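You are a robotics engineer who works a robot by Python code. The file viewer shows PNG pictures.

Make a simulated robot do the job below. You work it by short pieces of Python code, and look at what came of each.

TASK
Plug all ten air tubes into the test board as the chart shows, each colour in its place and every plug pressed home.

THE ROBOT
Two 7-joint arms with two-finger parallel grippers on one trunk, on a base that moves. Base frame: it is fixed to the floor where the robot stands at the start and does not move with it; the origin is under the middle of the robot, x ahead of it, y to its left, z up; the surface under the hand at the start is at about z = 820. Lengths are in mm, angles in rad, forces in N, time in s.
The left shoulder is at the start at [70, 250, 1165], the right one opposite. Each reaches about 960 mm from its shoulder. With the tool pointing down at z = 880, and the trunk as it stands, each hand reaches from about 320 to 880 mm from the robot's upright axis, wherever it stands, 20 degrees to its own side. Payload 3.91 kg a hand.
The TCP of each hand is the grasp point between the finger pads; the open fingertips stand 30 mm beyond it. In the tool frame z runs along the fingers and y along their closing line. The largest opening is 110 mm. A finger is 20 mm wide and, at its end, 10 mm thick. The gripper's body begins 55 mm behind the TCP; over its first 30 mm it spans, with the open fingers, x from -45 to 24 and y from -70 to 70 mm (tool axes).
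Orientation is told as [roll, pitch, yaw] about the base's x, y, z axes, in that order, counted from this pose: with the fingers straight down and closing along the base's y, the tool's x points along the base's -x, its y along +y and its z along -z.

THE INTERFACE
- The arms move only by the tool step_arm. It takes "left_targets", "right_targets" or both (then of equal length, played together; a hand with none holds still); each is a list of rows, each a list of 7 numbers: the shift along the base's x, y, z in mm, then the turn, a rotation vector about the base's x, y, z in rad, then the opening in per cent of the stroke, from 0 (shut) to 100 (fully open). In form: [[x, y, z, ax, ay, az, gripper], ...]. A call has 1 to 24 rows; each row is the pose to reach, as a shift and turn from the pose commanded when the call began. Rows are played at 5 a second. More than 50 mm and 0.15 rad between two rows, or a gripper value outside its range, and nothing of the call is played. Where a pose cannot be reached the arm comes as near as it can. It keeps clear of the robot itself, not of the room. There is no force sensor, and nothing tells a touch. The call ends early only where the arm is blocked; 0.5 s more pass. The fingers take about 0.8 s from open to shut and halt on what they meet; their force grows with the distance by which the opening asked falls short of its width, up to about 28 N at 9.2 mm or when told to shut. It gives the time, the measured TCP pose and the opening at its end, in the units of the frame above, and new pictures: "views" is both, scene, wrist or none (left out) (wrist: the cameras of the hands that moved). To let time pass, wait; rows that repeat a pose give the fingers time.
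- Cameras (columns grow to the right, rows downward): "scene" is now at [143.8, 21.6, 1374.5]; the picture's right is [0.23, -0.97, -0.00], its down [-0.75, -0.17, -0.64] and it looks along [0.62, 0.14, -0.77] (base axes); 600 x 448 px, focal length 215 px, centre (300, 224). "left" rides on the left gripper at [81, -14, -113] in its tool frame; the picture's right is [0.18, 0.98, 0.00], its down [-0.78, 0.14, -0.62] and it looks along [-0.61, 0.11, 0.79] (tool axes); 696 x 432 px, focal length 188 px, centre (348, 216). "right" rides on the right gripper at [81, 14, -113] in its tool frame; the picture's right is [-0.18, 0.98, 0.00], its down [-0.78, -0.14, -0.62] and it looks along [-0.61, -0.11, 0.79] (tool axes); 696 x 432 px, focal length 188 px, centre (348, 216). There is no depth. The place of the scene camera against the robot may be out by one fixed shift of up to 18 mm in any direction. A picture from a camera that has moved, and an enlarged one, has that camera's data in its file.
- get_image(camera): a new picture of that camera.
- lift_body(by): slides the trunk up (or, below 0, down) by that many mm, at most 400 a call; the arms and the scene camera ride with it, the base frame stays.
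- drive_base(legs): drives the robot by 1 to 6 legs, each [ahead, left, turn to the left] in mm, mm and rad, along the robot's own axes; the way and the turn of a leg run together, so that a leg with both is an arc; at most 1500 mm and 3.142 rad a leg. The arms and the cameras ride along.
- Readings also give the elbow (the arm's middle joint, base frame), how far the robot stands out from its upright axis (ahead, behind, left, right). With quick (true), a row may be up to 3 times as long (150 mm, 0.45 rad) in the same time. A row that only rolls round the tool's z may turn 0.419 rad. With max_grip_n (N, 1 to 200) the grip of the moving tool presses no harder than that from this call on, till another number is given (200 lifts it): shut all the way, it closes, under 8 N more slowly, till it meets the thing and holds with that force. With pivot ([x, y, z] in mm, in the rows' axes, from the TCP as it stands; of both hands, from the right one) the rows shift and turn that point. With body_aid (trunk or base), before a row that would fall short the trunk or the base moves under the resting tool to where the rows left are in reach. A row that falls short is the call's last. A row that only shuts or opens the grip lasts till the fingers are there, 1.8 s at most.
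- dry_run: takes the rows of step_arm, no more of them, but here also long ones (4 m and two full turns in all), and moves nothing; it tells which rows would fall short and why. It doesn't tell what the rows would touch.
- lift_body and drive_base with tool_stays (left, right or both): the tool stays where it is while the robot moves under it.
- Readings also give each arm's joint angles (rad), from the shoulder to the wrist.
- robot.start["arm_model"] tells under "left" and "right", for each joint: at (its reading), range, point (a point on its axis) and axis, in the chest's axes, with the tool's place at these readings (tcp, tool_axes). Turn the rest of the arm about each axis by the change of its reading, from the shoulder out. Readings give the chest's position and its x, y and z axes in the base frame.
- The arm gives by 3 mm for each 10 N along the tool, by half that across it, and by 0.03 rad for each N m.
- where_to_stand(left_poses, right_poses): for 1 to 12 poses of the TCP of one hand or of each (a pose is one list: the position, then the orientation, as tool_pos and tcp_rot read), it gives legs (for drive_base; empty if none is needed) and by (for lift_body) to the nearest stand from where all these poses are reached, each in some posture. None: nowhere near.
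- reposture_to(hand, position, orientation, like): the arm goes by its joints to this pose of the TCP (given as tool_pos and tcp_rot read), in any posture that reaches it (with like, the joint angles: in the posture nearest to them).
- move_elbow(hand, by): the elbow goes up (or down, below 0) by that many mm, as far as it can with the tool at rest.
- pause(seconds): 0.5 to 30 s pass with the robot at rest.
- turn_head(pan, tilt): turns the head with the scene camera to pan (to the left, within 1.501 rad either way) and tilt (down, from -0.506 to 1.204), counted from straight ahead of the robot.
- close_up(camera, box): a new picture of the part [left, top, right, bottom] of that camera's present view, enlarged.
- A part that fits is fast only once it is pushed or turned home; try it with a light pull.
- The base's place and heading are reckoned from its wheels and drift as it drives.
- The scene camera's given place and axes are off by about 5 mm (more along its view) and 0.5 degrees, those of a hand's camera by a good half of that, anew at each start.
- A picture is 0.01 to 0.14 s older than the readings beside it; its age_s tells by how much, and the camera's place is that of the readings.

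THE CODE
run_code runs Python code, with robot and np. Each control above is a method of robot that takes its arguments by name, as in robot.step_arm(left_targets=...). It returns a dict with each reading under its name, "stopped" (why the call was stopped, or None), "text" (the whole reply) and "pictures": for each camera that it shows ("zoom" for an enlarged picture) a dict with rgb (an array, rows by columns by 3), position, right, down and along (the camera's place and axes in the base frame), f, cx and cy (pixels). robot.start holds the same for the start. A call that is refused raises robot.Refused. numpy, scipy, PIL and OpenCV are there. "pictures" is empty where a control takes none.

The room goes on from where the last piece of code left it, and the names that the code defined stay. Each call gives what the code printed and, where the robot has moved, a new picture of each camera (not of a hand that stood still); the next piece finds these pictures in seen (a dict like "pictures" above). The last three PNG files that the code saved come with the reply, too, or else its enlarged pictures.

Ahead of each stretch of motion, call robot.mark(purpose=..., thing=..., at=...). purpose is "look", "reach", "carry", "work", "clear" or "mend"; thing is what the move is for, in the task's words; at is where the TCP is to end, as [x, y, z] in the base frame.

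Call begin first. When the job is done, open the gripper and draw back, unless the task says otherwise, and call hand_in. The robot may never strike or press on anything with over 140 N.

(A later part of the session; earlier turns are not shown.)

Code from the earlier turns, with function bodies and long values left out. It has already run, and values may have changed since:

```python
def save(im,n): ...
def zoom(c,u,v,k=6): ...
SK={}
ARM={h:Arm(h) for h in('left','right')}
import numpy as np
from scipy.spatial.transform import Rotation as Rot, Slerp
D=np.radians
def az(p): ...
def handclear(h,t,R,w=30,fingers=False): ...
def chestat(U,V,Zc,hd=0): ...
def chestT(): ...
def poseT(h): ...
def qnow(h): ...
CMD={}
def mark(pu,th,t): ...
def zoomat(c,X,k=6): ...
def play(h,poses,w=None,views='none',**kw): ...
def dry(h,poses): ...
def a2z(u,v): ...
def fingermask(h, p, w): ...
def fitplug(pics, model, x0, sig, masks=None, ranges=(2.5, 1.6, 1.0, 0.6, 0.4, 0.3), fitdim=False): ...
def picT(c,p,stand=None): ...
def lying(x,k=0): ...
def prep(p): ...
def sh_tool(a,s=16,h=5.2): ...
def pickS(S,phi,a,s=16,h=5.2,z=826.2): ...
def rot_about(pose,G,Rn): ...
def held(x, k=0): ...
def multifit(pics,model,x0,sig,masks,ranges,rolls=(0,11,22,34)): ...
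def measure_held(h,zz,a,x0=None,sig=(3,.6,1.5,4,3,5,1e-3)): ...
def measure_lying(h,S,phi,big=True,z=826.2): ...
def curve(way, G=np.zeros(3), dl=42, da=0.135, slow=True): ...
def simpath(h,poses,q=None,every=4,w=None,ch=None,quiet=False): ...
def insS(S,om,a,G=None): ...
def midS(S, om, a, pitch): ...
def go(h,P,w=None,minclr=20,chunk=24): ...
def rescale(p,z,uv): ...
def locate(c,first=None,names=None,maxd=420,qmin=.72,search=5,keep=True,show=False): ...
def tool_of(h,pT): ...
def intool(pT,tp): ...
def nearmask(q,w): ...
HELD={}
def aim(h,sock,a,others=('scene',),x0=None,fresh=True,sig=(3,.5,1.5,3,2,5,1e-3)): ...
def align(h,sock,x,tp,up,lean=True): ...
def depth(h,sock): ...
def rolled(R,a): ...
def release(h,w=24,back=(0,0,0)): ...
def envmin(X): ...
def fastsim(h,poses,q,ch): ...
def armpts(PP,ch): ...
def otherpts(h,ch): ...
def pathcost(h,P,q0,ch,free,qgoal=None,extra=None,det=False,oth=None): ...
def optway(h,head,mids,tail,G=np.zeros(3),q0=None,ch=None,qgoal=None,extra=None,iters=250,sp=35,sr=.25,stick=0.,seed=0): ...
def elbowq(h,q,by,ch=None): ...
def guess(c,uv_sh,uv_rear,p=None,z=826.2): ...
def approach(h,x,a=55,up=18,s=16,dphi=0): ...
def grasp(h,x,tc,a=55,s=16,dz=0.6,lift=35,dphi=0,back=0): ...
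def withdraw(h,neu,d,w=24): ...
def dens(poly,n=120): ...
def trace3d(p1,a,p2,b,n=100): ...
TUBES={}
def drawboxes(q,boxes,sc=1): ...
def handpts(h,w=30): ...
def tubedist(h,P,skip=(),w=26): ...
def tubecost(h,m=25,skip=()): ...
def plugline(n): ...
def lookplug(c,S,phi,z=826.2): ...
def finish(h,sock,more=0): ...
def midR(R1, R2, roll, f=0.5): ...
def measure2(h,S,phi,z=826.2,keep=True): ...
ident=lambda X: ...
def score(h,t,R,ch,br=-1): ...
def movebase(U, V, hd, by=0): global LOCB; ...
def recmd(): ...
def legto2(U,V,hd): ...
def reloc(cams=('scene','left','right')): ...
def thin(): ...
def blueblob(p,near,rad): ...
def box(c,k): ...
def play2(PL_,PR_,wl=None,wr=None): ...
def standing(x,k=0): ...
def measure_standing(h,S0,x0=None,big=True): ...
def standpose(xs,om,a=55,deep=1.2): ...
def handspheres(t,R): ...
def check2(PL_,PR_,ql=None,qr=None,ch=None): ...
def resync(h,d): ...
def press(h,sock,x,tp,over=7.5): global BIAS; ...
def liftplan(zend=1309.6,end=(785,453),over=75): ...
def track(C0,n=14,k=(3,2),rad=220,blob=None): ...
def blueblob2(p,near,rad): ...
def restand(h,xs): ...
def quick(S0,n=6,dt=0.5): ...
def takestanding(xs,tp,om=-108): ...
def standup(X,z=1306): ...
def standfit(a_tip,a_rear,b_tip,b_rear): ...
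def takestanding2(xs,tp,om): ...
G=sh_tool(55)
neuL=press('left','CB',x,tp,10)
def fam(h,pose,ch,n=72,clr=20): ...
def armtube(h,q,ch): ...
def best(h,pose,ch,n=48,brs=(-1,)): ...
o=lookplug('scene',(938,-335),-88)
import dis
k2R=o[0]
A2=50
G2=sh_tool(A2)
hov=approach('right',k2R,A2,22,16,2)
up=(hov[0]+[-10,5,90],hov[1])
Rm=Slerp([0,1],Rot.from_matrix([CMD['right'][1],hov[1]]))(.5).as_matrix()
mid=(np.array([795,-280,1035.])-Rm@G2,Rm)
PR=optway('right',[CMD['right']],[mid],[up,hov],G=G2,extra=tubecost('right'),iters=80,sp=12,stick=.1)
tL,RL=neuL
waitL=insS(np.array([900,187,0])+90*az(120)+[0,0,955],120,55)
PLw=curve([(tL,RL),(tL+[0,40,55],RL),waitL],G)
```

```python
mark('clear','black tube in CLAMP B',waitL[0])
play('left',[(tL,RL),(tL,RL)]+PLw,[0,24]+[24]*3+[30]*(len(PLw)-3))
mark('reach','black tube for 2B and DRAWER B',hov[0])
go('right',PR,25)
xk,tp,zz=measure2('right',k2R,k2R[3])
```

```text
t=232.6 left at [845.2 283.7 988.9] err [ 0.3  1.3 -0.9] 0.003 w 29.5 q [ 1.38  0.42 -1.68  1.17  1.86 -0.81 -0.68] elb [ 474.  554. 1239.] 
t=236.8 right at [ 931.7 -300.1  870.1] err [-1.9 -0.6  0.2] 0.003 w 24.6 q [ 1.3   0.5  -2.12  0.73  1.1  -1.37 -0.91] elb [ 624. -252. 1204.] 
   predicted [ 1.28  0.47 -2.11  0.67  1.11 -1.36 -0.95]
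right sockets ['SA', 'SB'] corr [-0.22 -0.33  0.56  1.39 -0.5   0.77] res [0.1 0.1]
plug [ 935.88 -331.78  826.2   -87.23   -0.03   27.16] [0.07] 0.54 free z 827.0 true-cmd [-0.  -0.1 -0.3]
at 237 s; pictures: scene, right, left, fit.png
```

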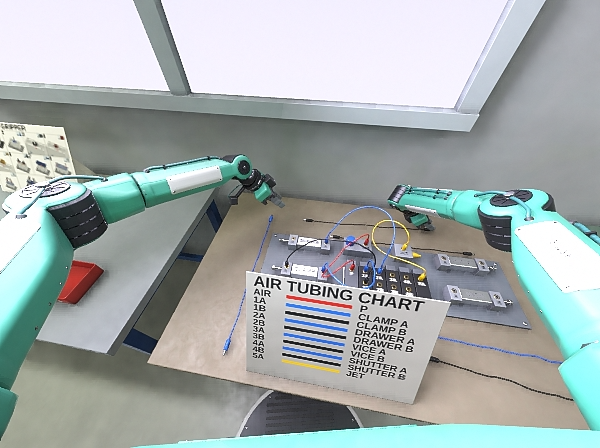

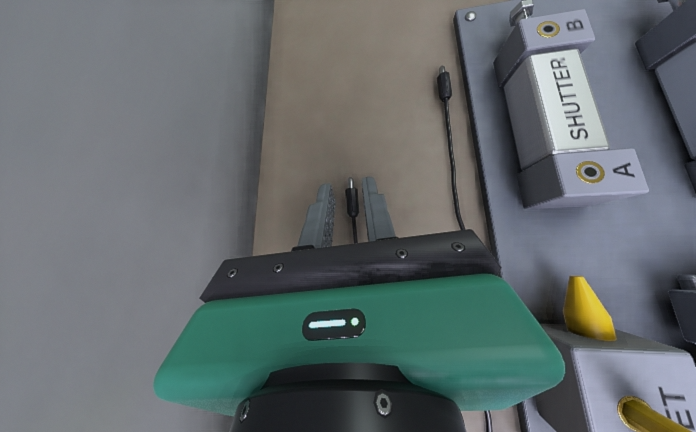

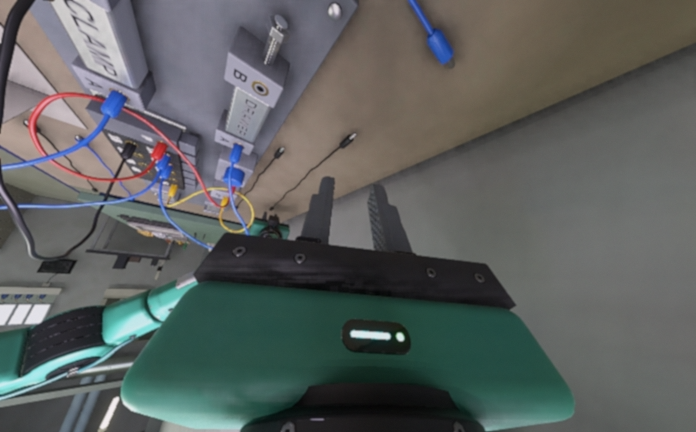

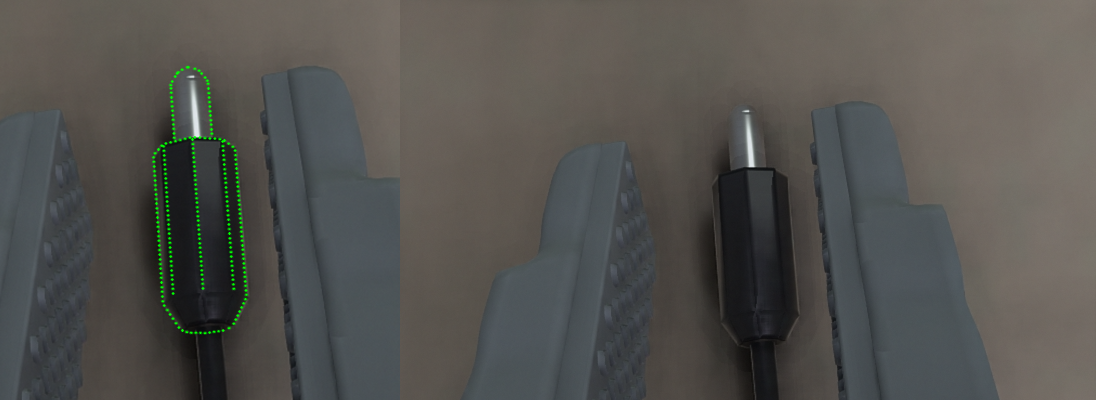

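```python
o=grasp('right',xk,tp[0],a=A2,dz=0.6,dphi=1)
print(type(o));print(HELD)
s1=midS([860,-25,1243],-42,A2,-8)
m1=midS([915,-270,1020],-72,A2,-3);m2=midS([885,-150,1160],-55,A2,-6)
PR=optway('right',[CMD['right']],[m1,m2],[s1],G=G2,extra=tubecost('right'),iters=100,sp=10,stick=.15)
print(tubedist('right',PR).round(0))
Xs=np.array([900,185,0.])
fin=midS(Xs+73*az(-35)+[0,0,1306],-35,A2,-10);print(best('right',fin,chestT()),handclear('right',*fin,fingers=True))
```

```text
t=238.2 right at [ 935.2 -300.5  847.6] err [ 1.2 -1.2 -0.9] 0.006 w 11.8 q [ 1.24  0.44 -2.1   0.59  1.12 -1.35 -0.94] elb [ 622. -231. 1181.] 
held [  0.53   0.1    0.08  50.19  -1.47 -18.66  50.  ] [0.12] 0.42
<class 'numpy.ndarray'>
{'left': array([ 0.1,  0.1, -0.6, 56.8, -0.5, 25.7, 55. ]), 'right': array([  0.5,   0.1,   0.1,  50.2,  -1.5, -18.7,  50. ])}
rows 15 cost 7.86 margin 0.19(j6) arm 79 hand 10 self 250 other 234 step 0.18 min|q6| 1.38 err 0.001 qend [ 2.02  0.44 -2.03  1.72  1.07 -1.81 -1.04] elbow [ 615. -236. 1461.]
  vias [array([ 912., -267., 1020.]), array([ 882., -148., 1155.])]
[ 28.  25.  29.  43.  61.  81. 103. 121. 148. 151. 161. 177. 196. 212. 220.]
br-1 sw[22,172] sw52 mg0.39 clr192 tube331 q[ 2.01 -0.01 -2.09  1.02  1.19 -1.58 -1.37] (51.5, 'fing:sill')
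at 238 s; pictures: scene, right, 1046_zoom.png
```

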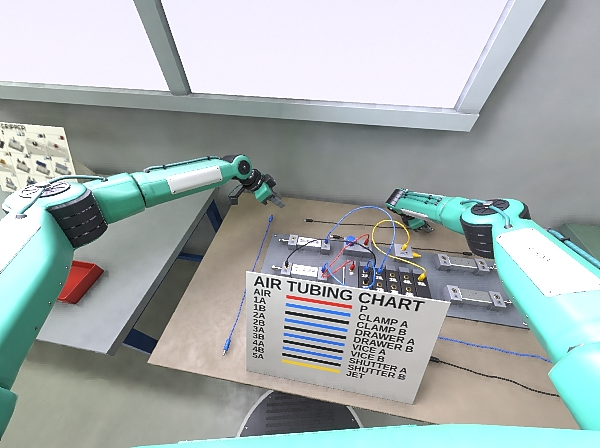

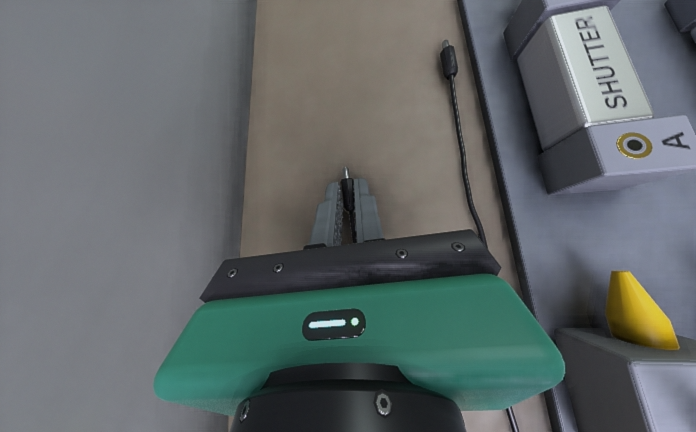

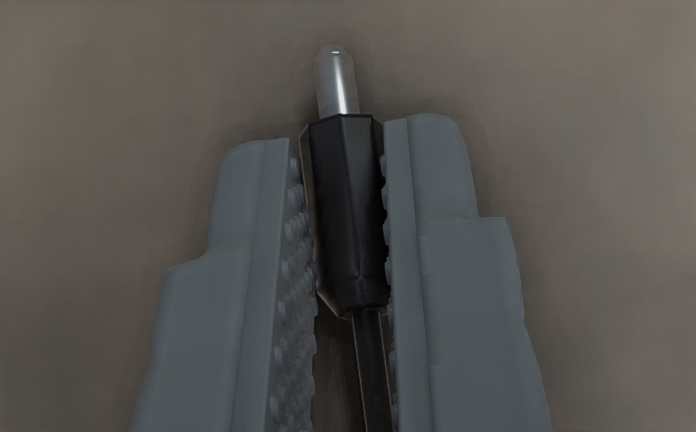

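```python
s1=midS([860,-25,1243],-32,A2,-6)
m1=midS([912,-268,1020],-68,A2,-2);m2=midS([882,-150,1155],-47,A2,-4)
PR=optway('right',[CMD['right']],[m1,m2],[s1],G=G2,extra=tubecost('right'),iters=100,sp=10,stick=.15)
print(tubedist('right',PR).round(0))
mark('carry','black tube: lift one end so that the left hand can take the other',s1[0])
go('right',PR)
z1=zoomat('scene',[900,170,850]);z2=zoomat('left',[900,170,850],4);save(z1['rgb'],'a.png');save(z2['rgb'],'b.png')
```

```text
rows 15 cost 7.58 margin 0.27(j6) arm 77 hand 10 self 261 other 259 step 0.16 min|q6| 1.38 err 0.002 qend [ 2.03  0.53 -2.01  1.82  1.02 -1.7  -1.14] elbow [ 607. -270. 1460.]
  vias [array([ 912., -266., 1020.]), array([ 882., -148., 1155.])]
[ 29.  29.  33.  44.  58.  74.  89.  99. 116. 141. 164. 178. 197. 212. 220.]
t=242.7 right at [ 830.5   -7.2 1259.6] err [-0.1 -0.6 -1.6] 0.003 w 11.8 q [ 2.04  0.54 -2.02  1.84  1.02 -1.7  -1.13] elb [ 602. -270. 1465.] 
   predicted [ 2.03  0.53 -2.01  1.82  1.02 -1.7  -1.14]
at 243 s; pictures: scene, right, a.png, b.png
```

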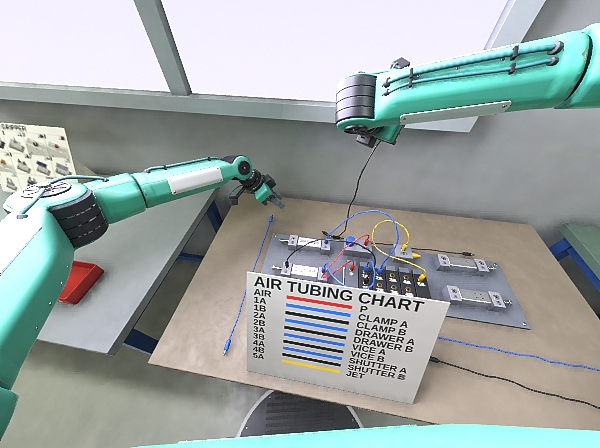

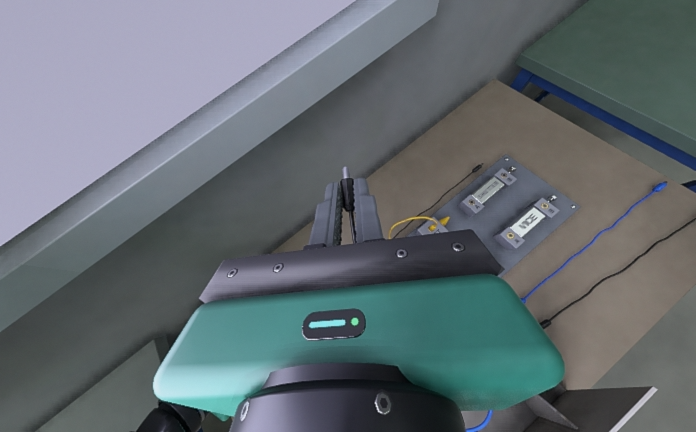

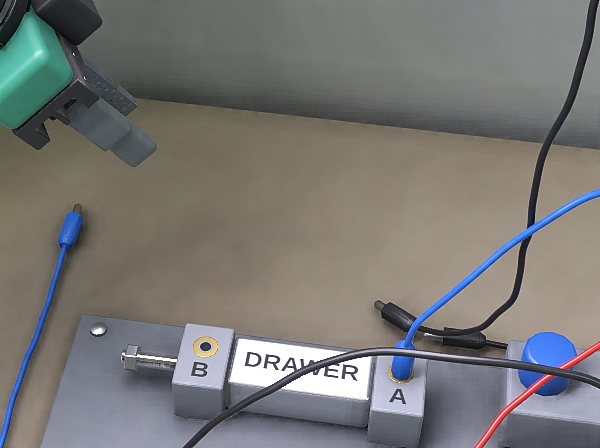

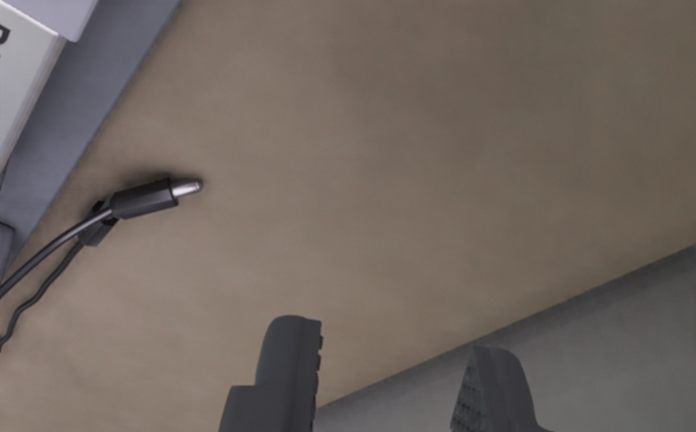

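```python
def tri2(c1,za,a,c2,zb,b):
    p1=picT(c1,za);p2=picT(c2,zb);Ls=[]
    for p,uv in((p1,a),(p2,b)):
        d=p['along']+p['right']*(uv[0]-p['cx'])/p['f']+p['down']*(uv[1]-p['cy'])/p['f'];Ls.append((np.array(p['position']),d/np.linalg.norm(d)))
    A=sum(np.eye(3)-np.outer(d,d) for c,d in Ls);bb=sum((np.eye(3)-np.outer(d,d))@c for c,d in Ls);X=np.linalg.solve(A,bb)
    return X,np.linalg.norm(np.cross(X-Ls[0][0],Ls[0][1]))*2
tip=tri2('scene',z1,(375,301),'left',z2,(203,184));rear=tri2('scene',z1,(418,328),'left',z2,(112,207));print(tip,rear)
print(lookplug('scene',(837,63),89)[0])
```

```text
(array([860.8, 111.8, 824.6]), np.float64(0.3629436801276285)) (array([833.6,  81.4, 835.1]), np.float64(0.5800041292401424))
scene sockets ['3A', '4A', '2B', '3B', '4B', 'DB', 'SA', 'SB', 'VA', 'VB'] corr [ 0.61 -0.48  0.43 -0.19  0.72  0.11] res [0.1 0.  0.3 0.1 0.2 0.1 0.3 0.3 0.3 0.2]
scene plug [837.23  62.94 826.2   88.51  -0.01  21.46] [0.57]
[837.2  62.9 826.2  88.5  -0.   21.5]
at 243 s; pictures: 1058_zoom.png, 1059_zoom.png, 1060_zoom.png
```

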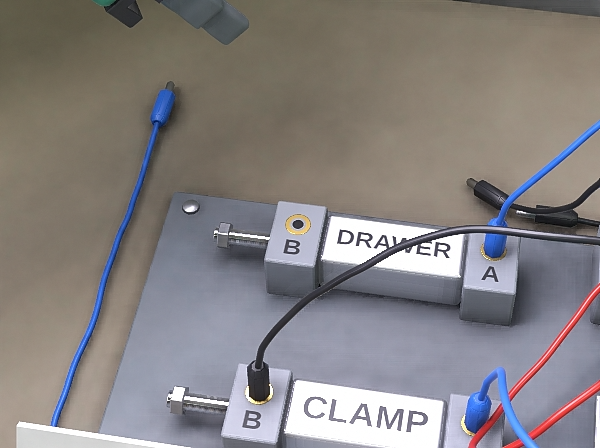

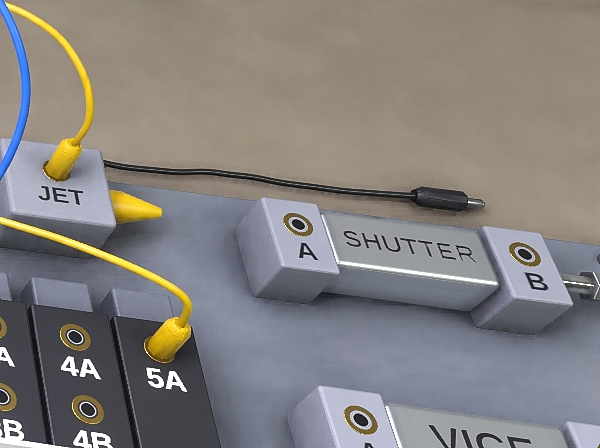

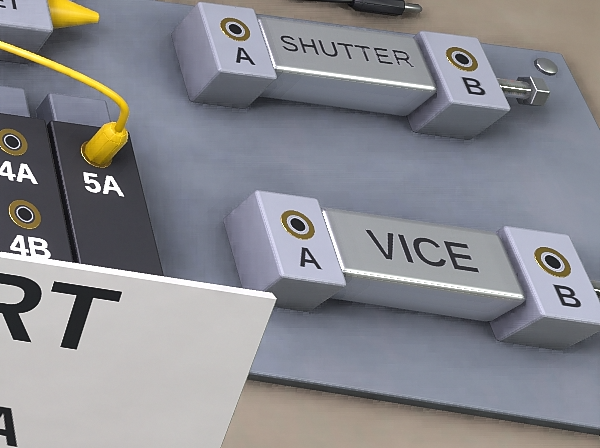

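```python
X=np.array([861,112,0.]);pa=-28
f1=midS(X+73*az(pa)+[-18,-35,1290],pa,A2,-9);fin=midS(X+73*az(pa)+[0,0,1305],pa,A2,-10)
PR=curve([CMD['right'],f1,fin],G2,dl=22);pathcost('right',PR,qnow('right'),chestT(),(PR[0][0],PR[-1][0]),det=True)
waitL=insS(X+85*az(108)+[0,0,935],108,55);PL=curve([CMD['left'],waitL],G,dl=22);pathcost('left',PL,qnow('left'),chestT(),(PL[0][0],PL[-1][0]),det=True)
for om in (95,105,115):
    g=insS(X+[0,0,833],om,55);print(om,best('left',g,chestT()),handclear('left',*g,fingers=True),tubedist('left',[g]))
print(len(PR),len(PL))
mark('carry','black tube: stand the free plug on its tip',fin[0])
play2(PL,PR+[PR[-1]])
z1=zoomat('scene',X+[0,0,850]);z2=zoomat('left',X+[0,0,850],4);save(z1['rgb'],'a.png');save(z2['rgb'],'b.png')
```

```text
rows 8 cost 2.19 margin 0.32(j6) arm 197 hand 56 self 224 other 999 step 0.07 min|q6| 1.62 err 0.002 qend [ 2.02  0.27 -1.97  1.45  1.02 -1.62 -1.32] elbow [ 617. -169. 1476.]
rows 6 cost 1.31 margin 0.70(j2) arm 144 hand 68 self 240 other 999 step 0.04 min|q6| 0.81 err 0.001 qend [ 1.34  0.3  -1.67  1.11  1.9  -0.86 -0.85] elbow [ 494.  510. 1221.]
95 br-1 sw[60,98] sw75 mg0.23 clr35 tube157 q[ 1.23 -0.17 -1.95  0.33  2.44 -1.   -1.51] (17.5, 'fing:table') [59.4]
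105 br-1 sw[52,128] sw90 mg0.37 clr58 tube148 q[ 1.2  -0.03 -1.7   0.61  2.04 -0.85 -1.15] (17.5, 'fing:table') [48.6]
115 br-1 sw[52,135] sw90 mg0.43 clr69 tube137 q[ 1.2   0.03 -1.71  0.77  1.88 -0.71 -0.83] (17.5, 'fing:table') [38.]
8 6
t=245.8 left at [826.9 211.9 969.8] err [-1.6 -0.1 -0. ] 0.001 w 29.5 q [ 1.33  0.31 -1.66  1.14  1.87 -0.86 -0.83] elb [ 487.  514. 1221.]
t=245.8 right at [ 894.    94.9 1319.6] err [ 0.2  0.4 -1.2] 0.007 w 11.8 q [ 2.03  0.28 -1.96  1.47  1.01 -1.63 -1.31] elb [ 614. -173. 1476.]
at 246 s; pictures: scene, right, left, a.png, b.png
```

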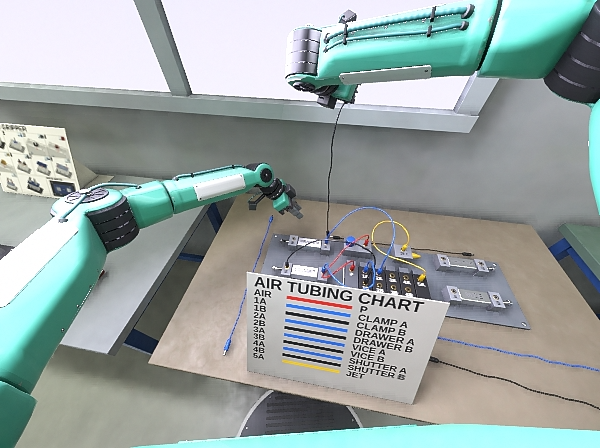

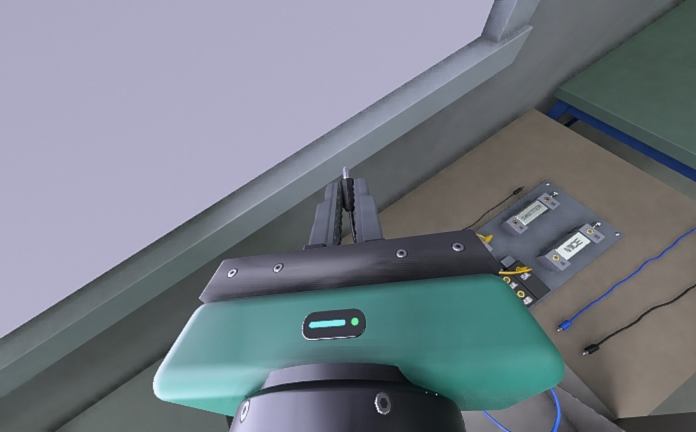

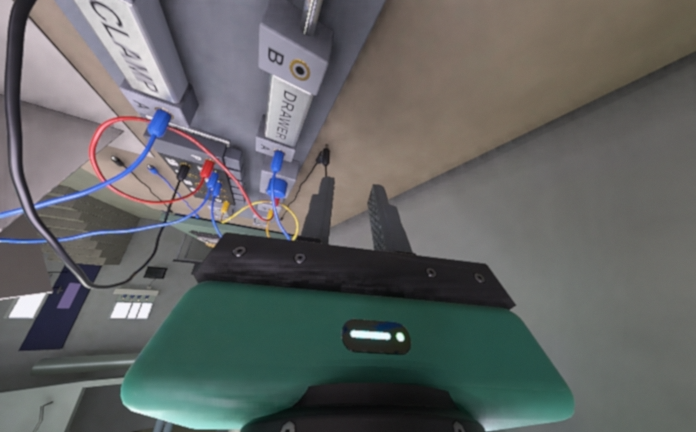

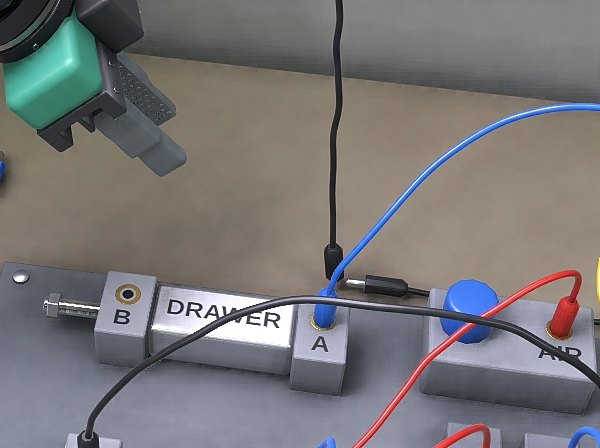

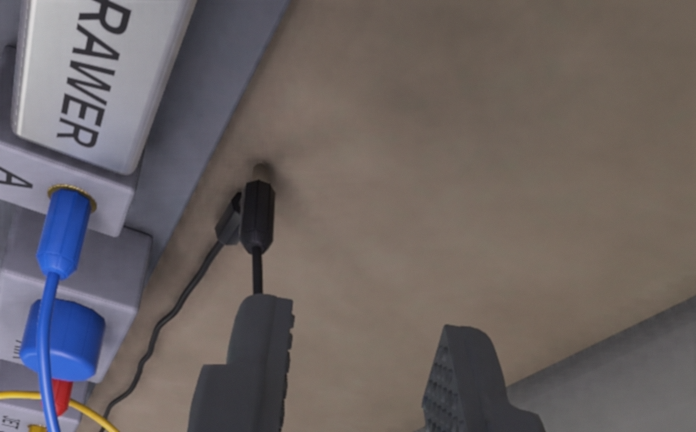

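```python
sh=tri2('scene',z1,(333,274),'left',z2,(260,186));rear=tri2('scene',z1,(333,245),'left',z2,(257,249));print(sh,rear)
u=sh[0]-rear[0];u/=np.linalg.norm(u);print(u)
print(standing([0,0,0,10,0,0]))
x0=np.r_[sh[0],np.degrees(np.arctan(u[:2]/-u[2])),10]
o=measure_standing('left',sh[0],x0,False);xs,tp=o[0],o[1];print(type(o),len(o))
```

```text
(array([834.4,  86.4, 833. ]), np.float64(1.682460660415549)) (array([836.1,  89.1, 861.3]), np.float64(0.9732160279094358))
[-0.1 -0.1 -1. ]
(array([0, 0, 0]), array([ 0.2,  0. , -1. ]), array([-0.3, -1. , -0.1]), np.float64(0.0))
scene sockets ['3A', '4A', '2B', '3B', '4B', 'DB', 'SA', 'SB', 'VA', 'VB'] corr [ 0.49 -0.46  0.49 -0.18  0.81  0.09] res [0.2 0.1 0.3 0.2 0.2 0.2 0.3 0.3 0.2 0.1]
left sockets ['DB'] corr [ 0.5   0.12  0.22 -0.27  0.51  0.32] res [0.]
standing [835.27  83.77 833.1   -2.03  -8.35  22.02] [0.25 0.09] 0.71 true-cmd [-0.3  0.3 -0.7]
<class 'tuple'> 2
at 246 s; pictures: fit.png
```

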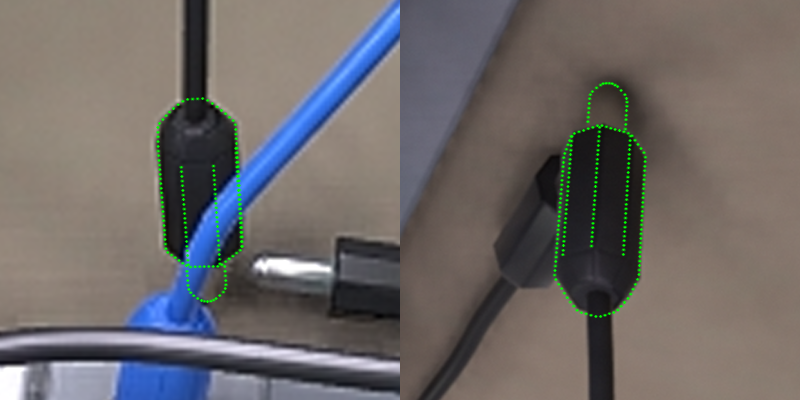

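```python
for om in (90,95,100,105):
    g=standpose(xs,om);print(om,g[0],best('left',g,chestT()),handclear('left',*g,w=24,fingers=True),tubedist('left',[g]))
def takestanding3(h,xs,tp,om,a=55,k=.4):
    tg,Rg=standpose(xs,om,a);tg=tg-(tp[0]-CMD[h][0])*1.0
    u_=standing(xs)[1];n_=az(om)
    P=curve([CMD[h],(tg+n_*35-u_*22,Rg),(tg,Rg)],dl=30);pathcost(h,P,qnow(h),chestT(),(P[0][0],P[-1][0]),det=True)
    print([handclear(h,*p_,w=24,fingers=True) for p_ in P[-3:]],tubedist(h,P).round(0));return P
P=takestanding3('left',xs,tp,98)
```

```text
Traceback (most recent call last):
  File "code139", line 2, in <module>
    g=standpose(xs,om);print(om,g[0],best('left',g,chestT()),handclear('left',*g,w=24,fingers=True),tubedist('left',[g]))
                                     ~~~~^^^^^^^^^^^^^^^^^^^
  File "code128", line 6, in best
    o=fam(h,pose,ch,n);s=[]
  File "code127", line 5, in fam
    t,R=pose;out=[]
    ^^^
ValueError: too many values to unpack (expected 2)
at 246 s; pictures: none, as the robot has not moved
```

```python
print(standpose(xs,98));dis.dis(takestanding2)
```

```text
(array([833.7, 107.4, 864.9]), array([[-0.1,  1. ,  0.1],
       [ 0.7,  0.1, -0.7],
       [-0.7, -0.1, -0.7]]), array([-0.1,  1. , -0.1]), array([-0. , -0.1, -1. ]))
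  1           RESUME                   0

  2           LOAD_GLOBAL              1 (standpose + NULL)
              LOAD_FAST_LOAD_FAST      2 (xs, om)
              CALL                     2
              UNPACK_SEQUENCE          4
              STORE_FAST_STORE_FAST   52 (tg, Rg)
              STORE_FAST_STORE_FAST   86 (n_, u_)
              LOAD_FAST_LOAD_FAST     49 (tg, tp)
              LOAD_CONST               1 (0)
              BINARY_SUBSCR
              LOAD_GLOBAL              2 (CMD)
              LOAD_CONST               2 ('right')
              BINARY_SUBSCR
              LOAD_CONST               1 (0)
              BINARY_SUBSCR
              BINARY_OP               10 (-)
              LOAD_CONST               3 (0.4)
              BINARY_OP                5 (*)
              BINARY_OP               10 (-)
              LOAD_GLOBAL              5 (poseT + NULL)
              LOAD_CONST               2 ('right')
              CALL                     1
              LOAD_CONST               1 (0)
              BINARY_SUBSCR
              LOAD_GLOBAL              2 (CMD)
              LOAD_CONST               2 ('right')
              BINARY_SUBSCR
              LOAD_CONST               1 (0)
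              BINARY_SUBSCR
              BINARY_OP               10 (-)
              LOAD_CONST               3 (0.4)
              BINARY_OP                5 (*)
              BINARY_OP               10 (-)
              BUILD_LIST               0
              LOAD_CONST               4 ((0, 0, 0.4))
              LIST_EXTEND              1
              BINARY_OP                0 (+)
              STORE_FAST               3 (tg)

  3           LOAD_GLOBAL              7 (curve + NULL)
              LOAD_GLOBAL              2 (CMD)
              LOAD_CONST               2 ('right')
              BINARY_SUBSCR
              LOAD_FAST_LOAD_FAST     53 (tg, n_)
              LOAD_CONST               5 (35)
              BINARY_OP                5 (*)
              BINARY_OP                0 (+)
              LOAD_FAST                6 (u_)
              LOAD_CONST               6 (22)
              BINARY_OP                5 (*)
              BINARY_OP               10 (-)
              LOAD_FAST                4 (Rg)
              BUILD_TUPLE              2
              LOAD_FAST_LOAD_FAST     52 (tg, Rg)
              BUILD_TUPLE              2
              BUILD_LIST               3
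              LOAD_CONST               7 (30)
              LOAD_CONST               8 (('dl',))
              CALL_KW                  2
              STORE_FAST               7 (P)
              LOAD_GLOBAL              9 (pathcost + NULL)
              LOAD_CONST               2 ('right')
              LOAD_FAST                7 (P)
              LOAD_GLOBAL             11 (qnow + NULL)
              LOAD_CONST               2 ('right')
              CALL                     1
              LOAD_GLOBAL             13 (chestT + NULL)
              CALL                     0
              LOAD_FAST                7 (P)
              LOAD_CONST               1 (0)
              BINARY_SUBSCR
              LOAD_CONST               1 (0)
              BINARY_SUBSCR
              LOAD_FAST                7 (P)
              LOAD_CONST               9 (-1)
              BINARY_SUBSCR
              LOAD_CONST               1 (0)
              BINARY_SUBSCR
              BUILD_TUPLE              2
              LOAD_CONST              10 (True)
              LOAD_CONST              11 (('det',))
              CALL_KW                  6
              POP_TOP
              LOAD_GLOBAL             15 (print + NULL)
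              LOAD_GLOBAL             17 (handclear + NULL)
              LOAD_CONST               2 ('right')
              LOAD_FAST_LOAD_FAST     52 (tg, Rg)
              CALL                     3
              LOAD_GLOBAL             19 (tubedist + NULL)
              LOAD_CONST               2 ('right')
              LOAD_FAST                7 (P)
              CALL                     2
              LOAD_ATTR               21 (min + NULL|self)
              CALL                     0
              CALL                     2
              POP_TOP
              LOAD_FAST                7 (P)
              RETURN_VALUE
at 246 s; pictures: none, as the robot has not moved
```

```python
for om in (92,98,104,110):
    g=standpose(xs,om)[:2];print(om,g[0],best('left',g,chestT()),handclear('left',*g,w=24,fingers=True),tubedist('left',[g]))
def takestanding3(h,xs,tp,om,a=55):
    tg,Rg,n_,u_=standpose(xs,om,a);tg=tg-(tp[0]-CMD[h][0])*.4-(poseT(h)[0]-CMD[h][0])*.4+[0,0,.4]
    P=curve([CMD[h],(tg+n_*35-u_*22,Rg),(tg,Rg)],dl=30);pathcost(h,P,qnow(h),chestT(),(P[0][0],P[-1][0]),det=True)
    print([handclear(h,*p_,w=24,fingers=True) for p_ in P[-3:]],tubedist(h,P).round(0));return P
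P=takestanding3('left',xs,tp,100);print(dry('left',P))
```

```text
92 [835.7 107.6 864.8] br-1 sw[68,98] sw75 mg0.26 clr34 tube143 q[ 1.21 -0.14 -1.96  0.4   2.61 -1.01 -1.61] (11.0, 'fing:board') [40.]
98 [833.7 107.4 864.9] br-1 sw[68,120] sw82 mg0.34 clr51 tube138 q[ 1.2  -0.06 -1.84  0.57  2.42 -0.88 -1.43] (11.4, 'fing:board') [34.9]
104 [831.8 107.1 865. ] br-1 sw[68,128] sw82 mg0.39 clr63 tube133 q[ 1.21 -0.01 -1.84  0.69  2.37 -0.77 -1.27] (11.8, 'fing:board') [29.9]
110 [829.9 106.5 865.2] br-1 sw[60,135] sw82 mg0.43 clr70 tube128 q[ 1.21  0.03 -1.85  0.78  2.29 -0.67 -1.1 ] (12.2, 'fing:board') [24.8]
rows 7 cost 4.40 margin 0.37(j2) arm 39 hand -15 self 167 other 999 step 0.11 min|q6| 0.86 err 0.003 qend [ 1.1  -0.03 -1.52  0.61  2.03 -0.93 -1.3 ] elbow [ 503.  376. 1136.]
[(16.5, 'fing:drawer'), (15.4, 'fing:board'), (12.2, 'fing:board')] [100.  85.  68.  51.  40.  39.  34.]
every row is in reach
at 246 s; pictures: scene
```

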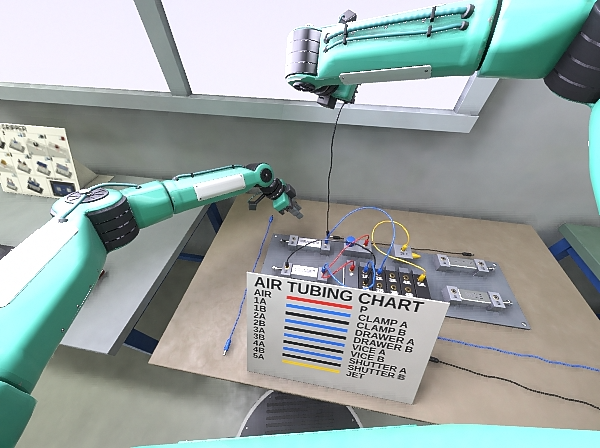

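```python
P=takestanding3('left',xs,tp,104)
mark('reach','free plug of the black tube',P[-1][0])
go('left',P,[26,24]+[24]*(len(P)-2))
zz=zoom('left',348,195);z1=zoomat('scene',xs[:3]+[0,0,10]);save(zz['rgb'],'a.png');save(z1['rgb'],'b.png')
```

```text
rows 7 cost 5.05 margin 0.40(j2) arm 48 hand -18 self 173 other 999 step 0.09 min|q6| 0.85 err 0.002 qend [ 1.1   0.   -1.54  0.68  2.01 -0.86 -1.18] elbow [ 500.  390. 1135.]
[(13.3, 'fing:drawer'), (15.7, 'fing:board'), (12.5, 'fing:board')] [99. 84. 66. 49. 38. 38. 30.]
t=248.0 left at [833.9 107.4 865.4] err [ 1.4  0.4 -0.3] 0.004 w 23.5 q [ 1.11  0.01 -1.55  0.71  2.   -0.85 -1.17] elb [ 498.  394. 1137.] 
   predicted [ 1.1   0.   -1.54  0.68  2.01 -0.86 -1.19]
at 248 s; pictures: scene, left, a.png, b.png
```

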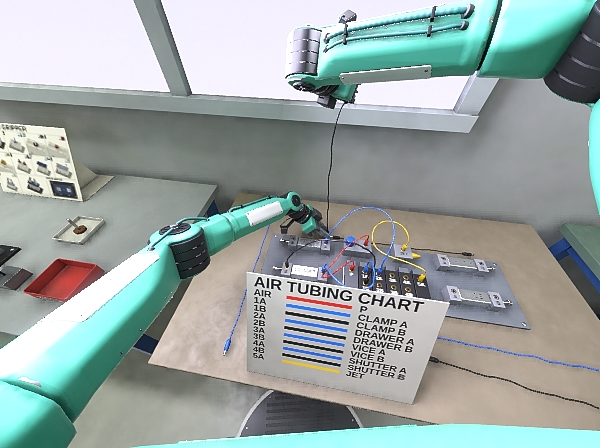

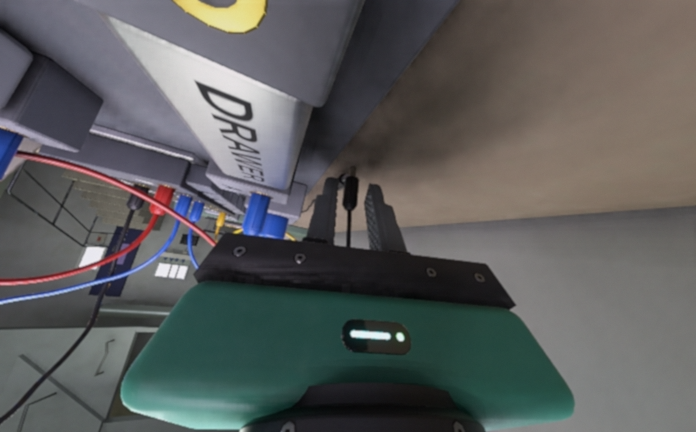

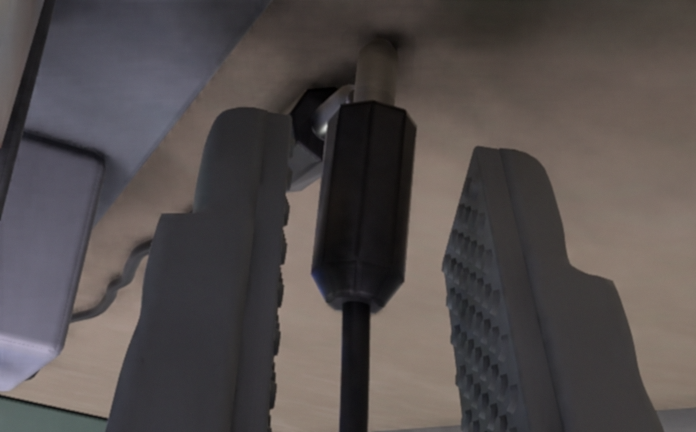

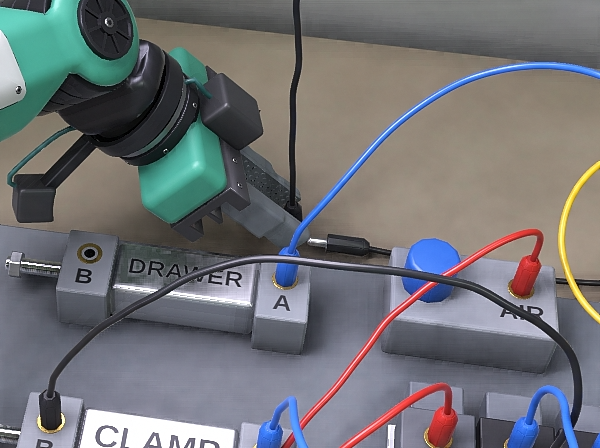

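```python
play('left',[CMD['left']],0)
zz=zoom('left',348,195);xh,im=measure_held('left',zz,55);HELD['left']=xh;save(im,'fit.png')
Sl=CMD['left'][0]+CMD['left'][1]@G
PL=curve([CMD['left'],insS(Sl+[4,25,50],100,55),insS([800,190,912],93,55),insS(SK['DB']+[0,0,22],90,55)],G,dl=25)
pathcost('left',PL,qnow('left'),chestT(),(PL[0][0],PL[-1][0]),det=True);print([handclear('left',*p_,w=12,fingers=True)[0] for p_ in PL])
endR=insS([725,-45,1115],-100,A2)
m1=midS([850,60,1262],-45,A2,15);m2=midS([780,5,1190],-72,A2,55)
PR=optway('right',[CMD['right']],[m1,m2],[endR],G=G2,extra=tubecost('right'),iters=100,sp=10,stick=.2)
n=max(len(PL),len(PR));ex=lambda P:list(P)+[P[-1]]*(n-len(P))
def rearof(p_,a): return p_[0]+p_[1]@(sh_tool(a)-28*np.array([np.cos(D(a)),0,np.sin(D(a))]))
print(len(PL),len(PR),[round(np.linalg.norm(rearof(a_,55)-rearof(b_,A2))) for a_,b_ in zip(ex(PL),ex(PR))]);check2(PL,PR)
```

```text
t=248.6 left at [834.9 108.1 865.7] err [ 2.4  1.1 -0. ] 0.003 w 11.8 q [ 1.11  0.01 -1.55  0.7   2.   -0.86 -1.17] elb [ 500.  390. 1136.] 
held [ 1.41 -0.26  2.21 55.24 -0.82 11.01 55.  ] [0.06] 0.62
rows 10 cost 3.16 margin 0.41(j2) arm 55 hand -3 self 177 other 999 step 0.07 min|q6| 0.87 err 0.002 qend [ 1.23  0.36 -1.63  1.15  1.94 -0.99 -1.21] elbow [ 472.  529. 1188.]
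[22.7, 31.8, 37.7, 43.2, 45.2, 47.2, 49.4, 42.5, 32.2, 26.4]
rows 18 cost 5.22 margin 0.38(j6) arm 190 hand 77 self 229 other 227 step 0.11 min|q6| 0.92 err 0.001 qend [ 1.49  1.23 -1.53  2.    1.85 -0.92 -0.52] elbow [ 480. -484. 1302.]
  vias [array([ 847.,   61., 1261.]), array([ 781.,    1., 1188.])]
10 18 [427, 401, 372, 353, 341, 334, 332, 341, 350, 354, 351, 349, 347, 346, 345, 345, 345, 345]
left rows 18 cost 3.80 margin 0.41(j2) arm 55 hand -3 self 177 other 999 step 0.07 min|q6| 0.87 err 0.002 qend [ 1.23  0.36 -1.63  1.15  1.94 -0.99 -1.21] elbow [ 472.  529. 1188.]
right rows 18 cost 5.22 margin 0.38(j6) arm 190 hand 84 self 229 other 999 step 0.11 min|q6| 0.92 err 0.001 qend [ 1.49  1.23 -1.53  2.    1.85 -0.92 -0.52] elbow [ 480. -484. 1302.]
arms apart 186 span [428 402 373 354 342 335 333 342 351 355 352 350 348 347 346 346 346 346] tubes 37.0 123.0
at 249 s; pictures: scene, left, fit.png
```

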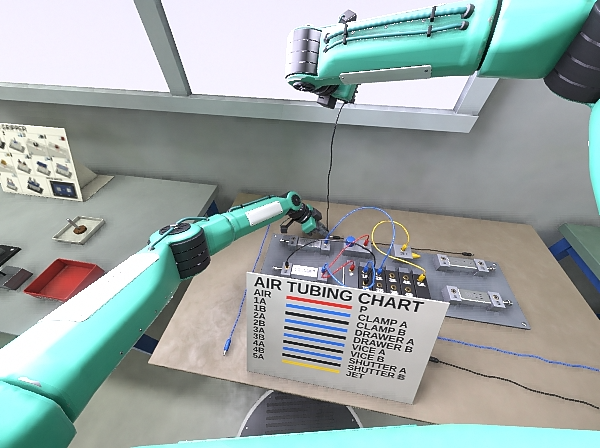

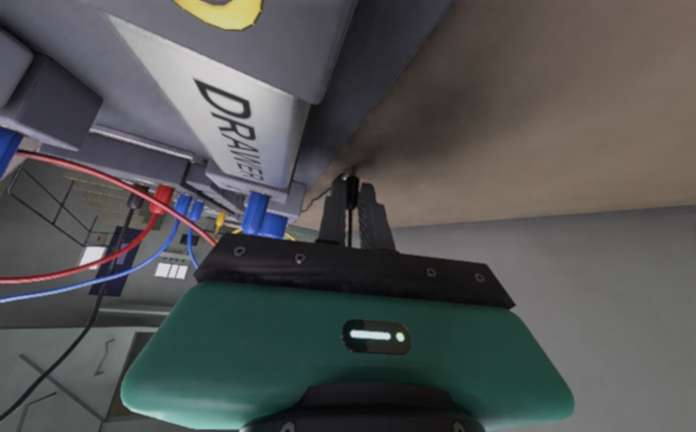

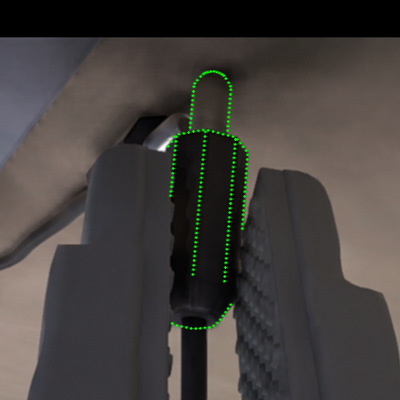

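```python
mark('carry','black tube to DRAWER B and 2B',PL[-1][0])
play2(PL,PR)
x,tp,im,zr=aim('left','DB',55,others=('scene',),x0=[0.5,0,1.2,55,0,0,55]);save(im,'f_left.png');save(zr['rgb'],'o_left.png')
```

```text
t=253.3 left at [773.4 232.9 923.9] err [1.4 1.2 0.2] 0.006 w 11.8 q [ 1.24  0.37 -1.62  1.16  1.94 -0.99 -1.21] elb [ 467.  531. 1188.]
t=253.3 right at [ 720.   -66.8 1147.4] err [-1.3 -0.4 -0.2] 0.006 w 11.8 q [ 1.49  1.24 -1.53  2.02  1.84 -0.92 -0.5 ] elb [ 476. -486. 1302.]
left sockets ['DB'] corr [ 0.24 -0.09 -0.03  0.11  0.27  0.08] res [0.]
scene sockets ['3A', '4A', '2B', '3B', '4B', 'DB', 'SA', 'SB', 'VA', 'VB'] corr [ 0.46 -0.45  0.54 -0.2   0.96  0.1 ] res [0.3 0.1 0.3 0.1 0.2 0.2 0.3 0.3 0.3 0.1]
held [ 1.47  0.07  1.91 55.19  0.2   9.63 55.  ] [0.07 0.28] 0.89
tip-socket [1.21 3.33 7.35] lean deg [-0.02 -0.16] true-cmd [1.31 1.44 0.63] [ 0.55  3.71 -2.18]
at 253 s; pictures: scene, right, left, f_left.png, o_left.png
```

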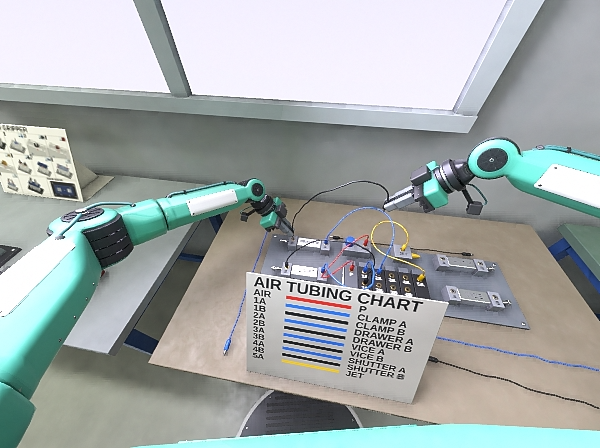

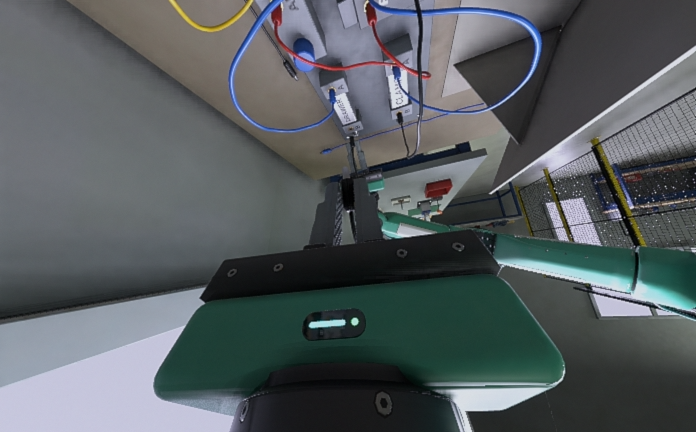

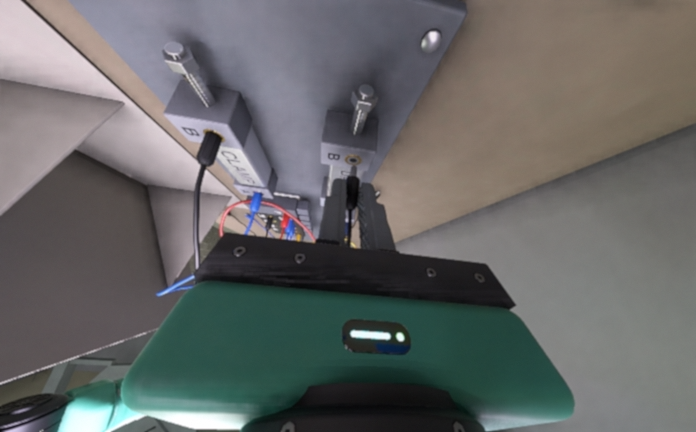

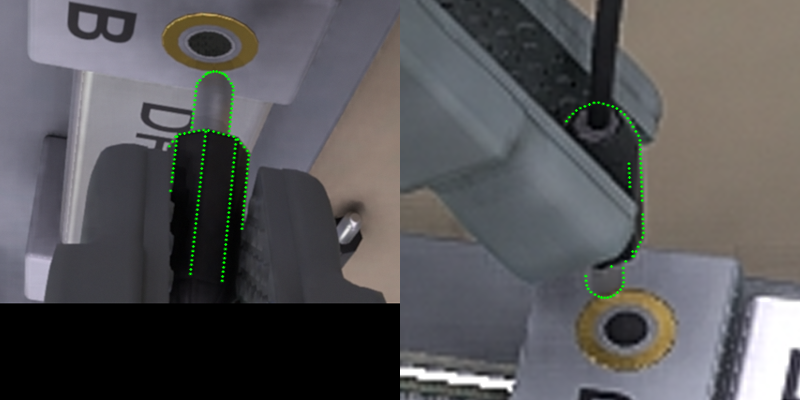

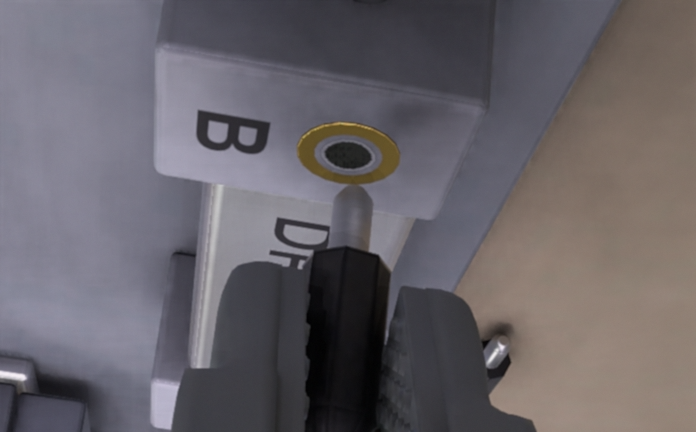

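```python
mark('work','press black plug into DRAWER B',CMD['left'][0]-[0,0,21])
neuL=press('left','DB',x,tp,10)
```

```text
t=255.0 left at [771.4 230.  902.9] err [ 0.6  1.7 10.3] 0.013 w 11.5 q [ 1.19  0.34 -1.61  1.11  1.93 -0.98 -1.25] elb [ 471.  522. 1171.] 
left sockets [] corr [0. 0. 0. 0. 0. 0.] res 
  shoulder-socket (by hand pose) [-0.7  -0.06  0.03] true-cmd [ 0.51  1.91 10.39]
t=255.8 left at [771.4 229.4 902.8] err [ 0.6  1.1 -1.4] 0.003 w 11.1 q [ 1.22  0.35 -1.64  1.13  1.94 -0.97 -1.22] elb [ 468.  525. 1178.] 
left sockets [] corr [0. 0. 0. 0. 0. 0.] res 
  shoulder-socket (by hand pose) [-0.85 -0.87 -1.05] true-cmd [ 0.34  0.5  -1.94]
pull moved it -1.08
at 256 s; pictures: scene, left, g.png
```

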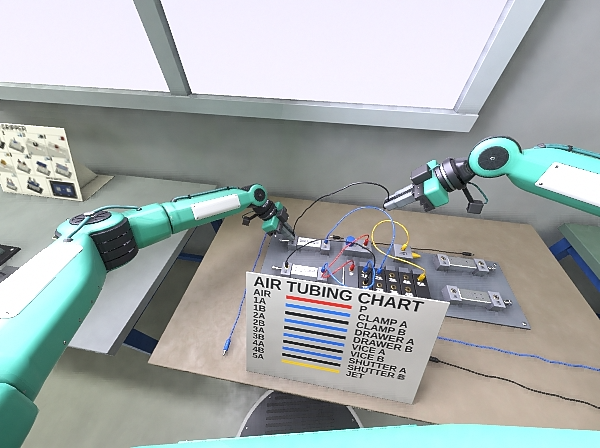

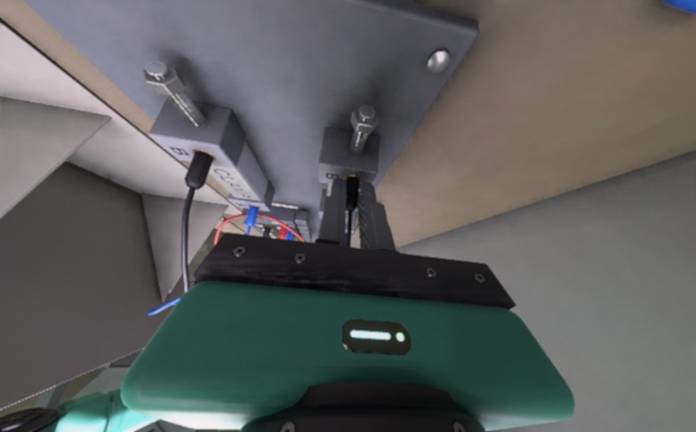

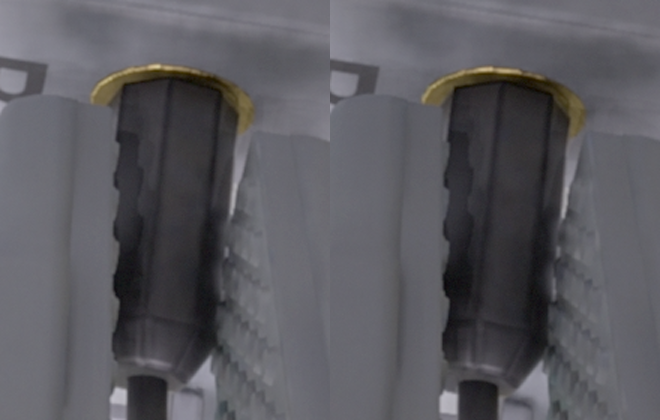

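```python
print(ARM['left'].lim.T,ARM['right'].lim.T)
for n_ in ('CB','DB','1B'): TUBES['p'+n_]=plugline(n_)
def sc(h,pose,ch,br=-1,n=36):
    o=[v for v in fam(h,pose,ch,n,clr=10) if v[1]==br]
    return max([min(v[2],v[4]/150) for v in o],default=-1)
for n_ in ('3A','4A','3B','4B'):
    print(n_,[(om,handclear('left',*insS(SK[n_],om,55))[0],round(tubedist('left',[insS(SK[n_],om,55)])[0])) for om in (180,-165,-150,-135,-120,-105)])
import itertools
for V0,hd,Z in itertools.product((-400,-300),(-20,0,20),(1250,1330)):
    ch=chestat(130,V0,Z,hd)
    print(V0,hd,Z,' '.join(n_+':'+'/'.join(f"{sc('left',insS(SK[n_],om,55),ch):.2f}" for om in (-160,-140,-120)) for n_ in ('3A','4A','3B','4B')))
```

```text
[[-1.2 -0.4 -2.6  0.  -2.9 -2.  -3. ]
 [ 3.   2.6  2.6  2.5  2.9  2.   3. ]] [[-1.2 -0.4 -2.6  0.  -2.9 -2.  -3. ]
 [ 3.   2.6  2.6  2.5  2.9  2.   3. ]]
3A [(180, 29.4, 14), (-165, 43.7, 19), (-150, 53.9, 21), (-135, 66.2, 27), (-120, 66.2, 25), (-105, 65.6, 17)]
4A [(180, 60.0, 19), (-165, 66.2, 15), (-150, 66.2, 10), (-135, 66.2, 6), (-120, 66.2, 1), (-105, 64.2, -6)]
3B [(180, 9.0, 26), (-165, 8.8, 44), (-150, 31.2, 44), (-135, 47.4, 45), (-120, 57.7, 37), (-105, 66.2, 27)]
4B [(180, 28.7, 41), (-165, 51.2, 37), (-150, 67.2, 35), (-135, 66.4, 36), (-120, 66.4, 33), (-105, 66.3, 27)]
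-400 -20 1250 3A:0.02/-1.00/0.15 4A:-1.00/0.10/0.27 3B:-1.00/0.07/0.07 4B:-1.00/0.08/0.16
-400 -20 1330 3A:-1.00/0.11/0.22 4A:0.07/0.19/0.25 3B:-1.00/-1.00/0.12 4B:-1.00/0.18/0.25
-400 0 1250 3A:-1.00/0.07/0.18 4A:0.09/0.15/0.30 3B:-1.00/-1.00/0.09 4B:-1.00/0.09/0.19
-400 0 1330 3A:-1.00/0.07/0.26 4A:-1.00/0.19/0.26 3B:-1.00/-1.00/0.12 4B:-1.00/0.13/0.21
-400 20 1250 3A:-1.00/0.07/0.19 4A:0.01/0.12/0.25 3B:-1.00/-1.00/0.08 4B:-1.00/0.13/0.14
-400 20 1330 3A:-1.00/0.02/0.17 4A:-1.00/0.13/0.23 3B:-1.00/-1.00/0.04 4B:-1.00/0.16/0.16
-300 -20 1250 3A:-1.00/0.16/0.23 4A:0.13/0.25/0.21 3B:-1.00/-1.00/0.07 4B:-1.00/0.15/0.09
-300 -20 1330 3A:-1.00/0.19/0.24 4A:0.14/0.30/0.21 3B:-1.00/-1.00/0.09 4B:-1.00/0.12/0.11
-300 0 1250 3A:-1.00/0.15/0.25 4A:0.04/0.20/0.28 3B:-1.00/-1.00/0.14 4B:-1.00/0.09/0.17
-300 0 1330 3A:-1.00/0.12/0.27 4A:0.08/0.24/0.30 3B:-1.00/-1.00/0.16 4B:-1.00/0.11/0.21
-300 20 1250 3A:-1.00/0.08/0.19 4A:-1.00/0.11/0.18 3B:-1.00/-1.00/0.09 4B:-1.00/0.01/0.14
-300 20 1330 3A:-1.00/0.09/0.17 4A:-1.00/0.14/0.15 3B:-1.00/-1.00/0.08 4B:-1.00/0.06/0.11
at 256 s; pictures: none, as the robot has not moved
```

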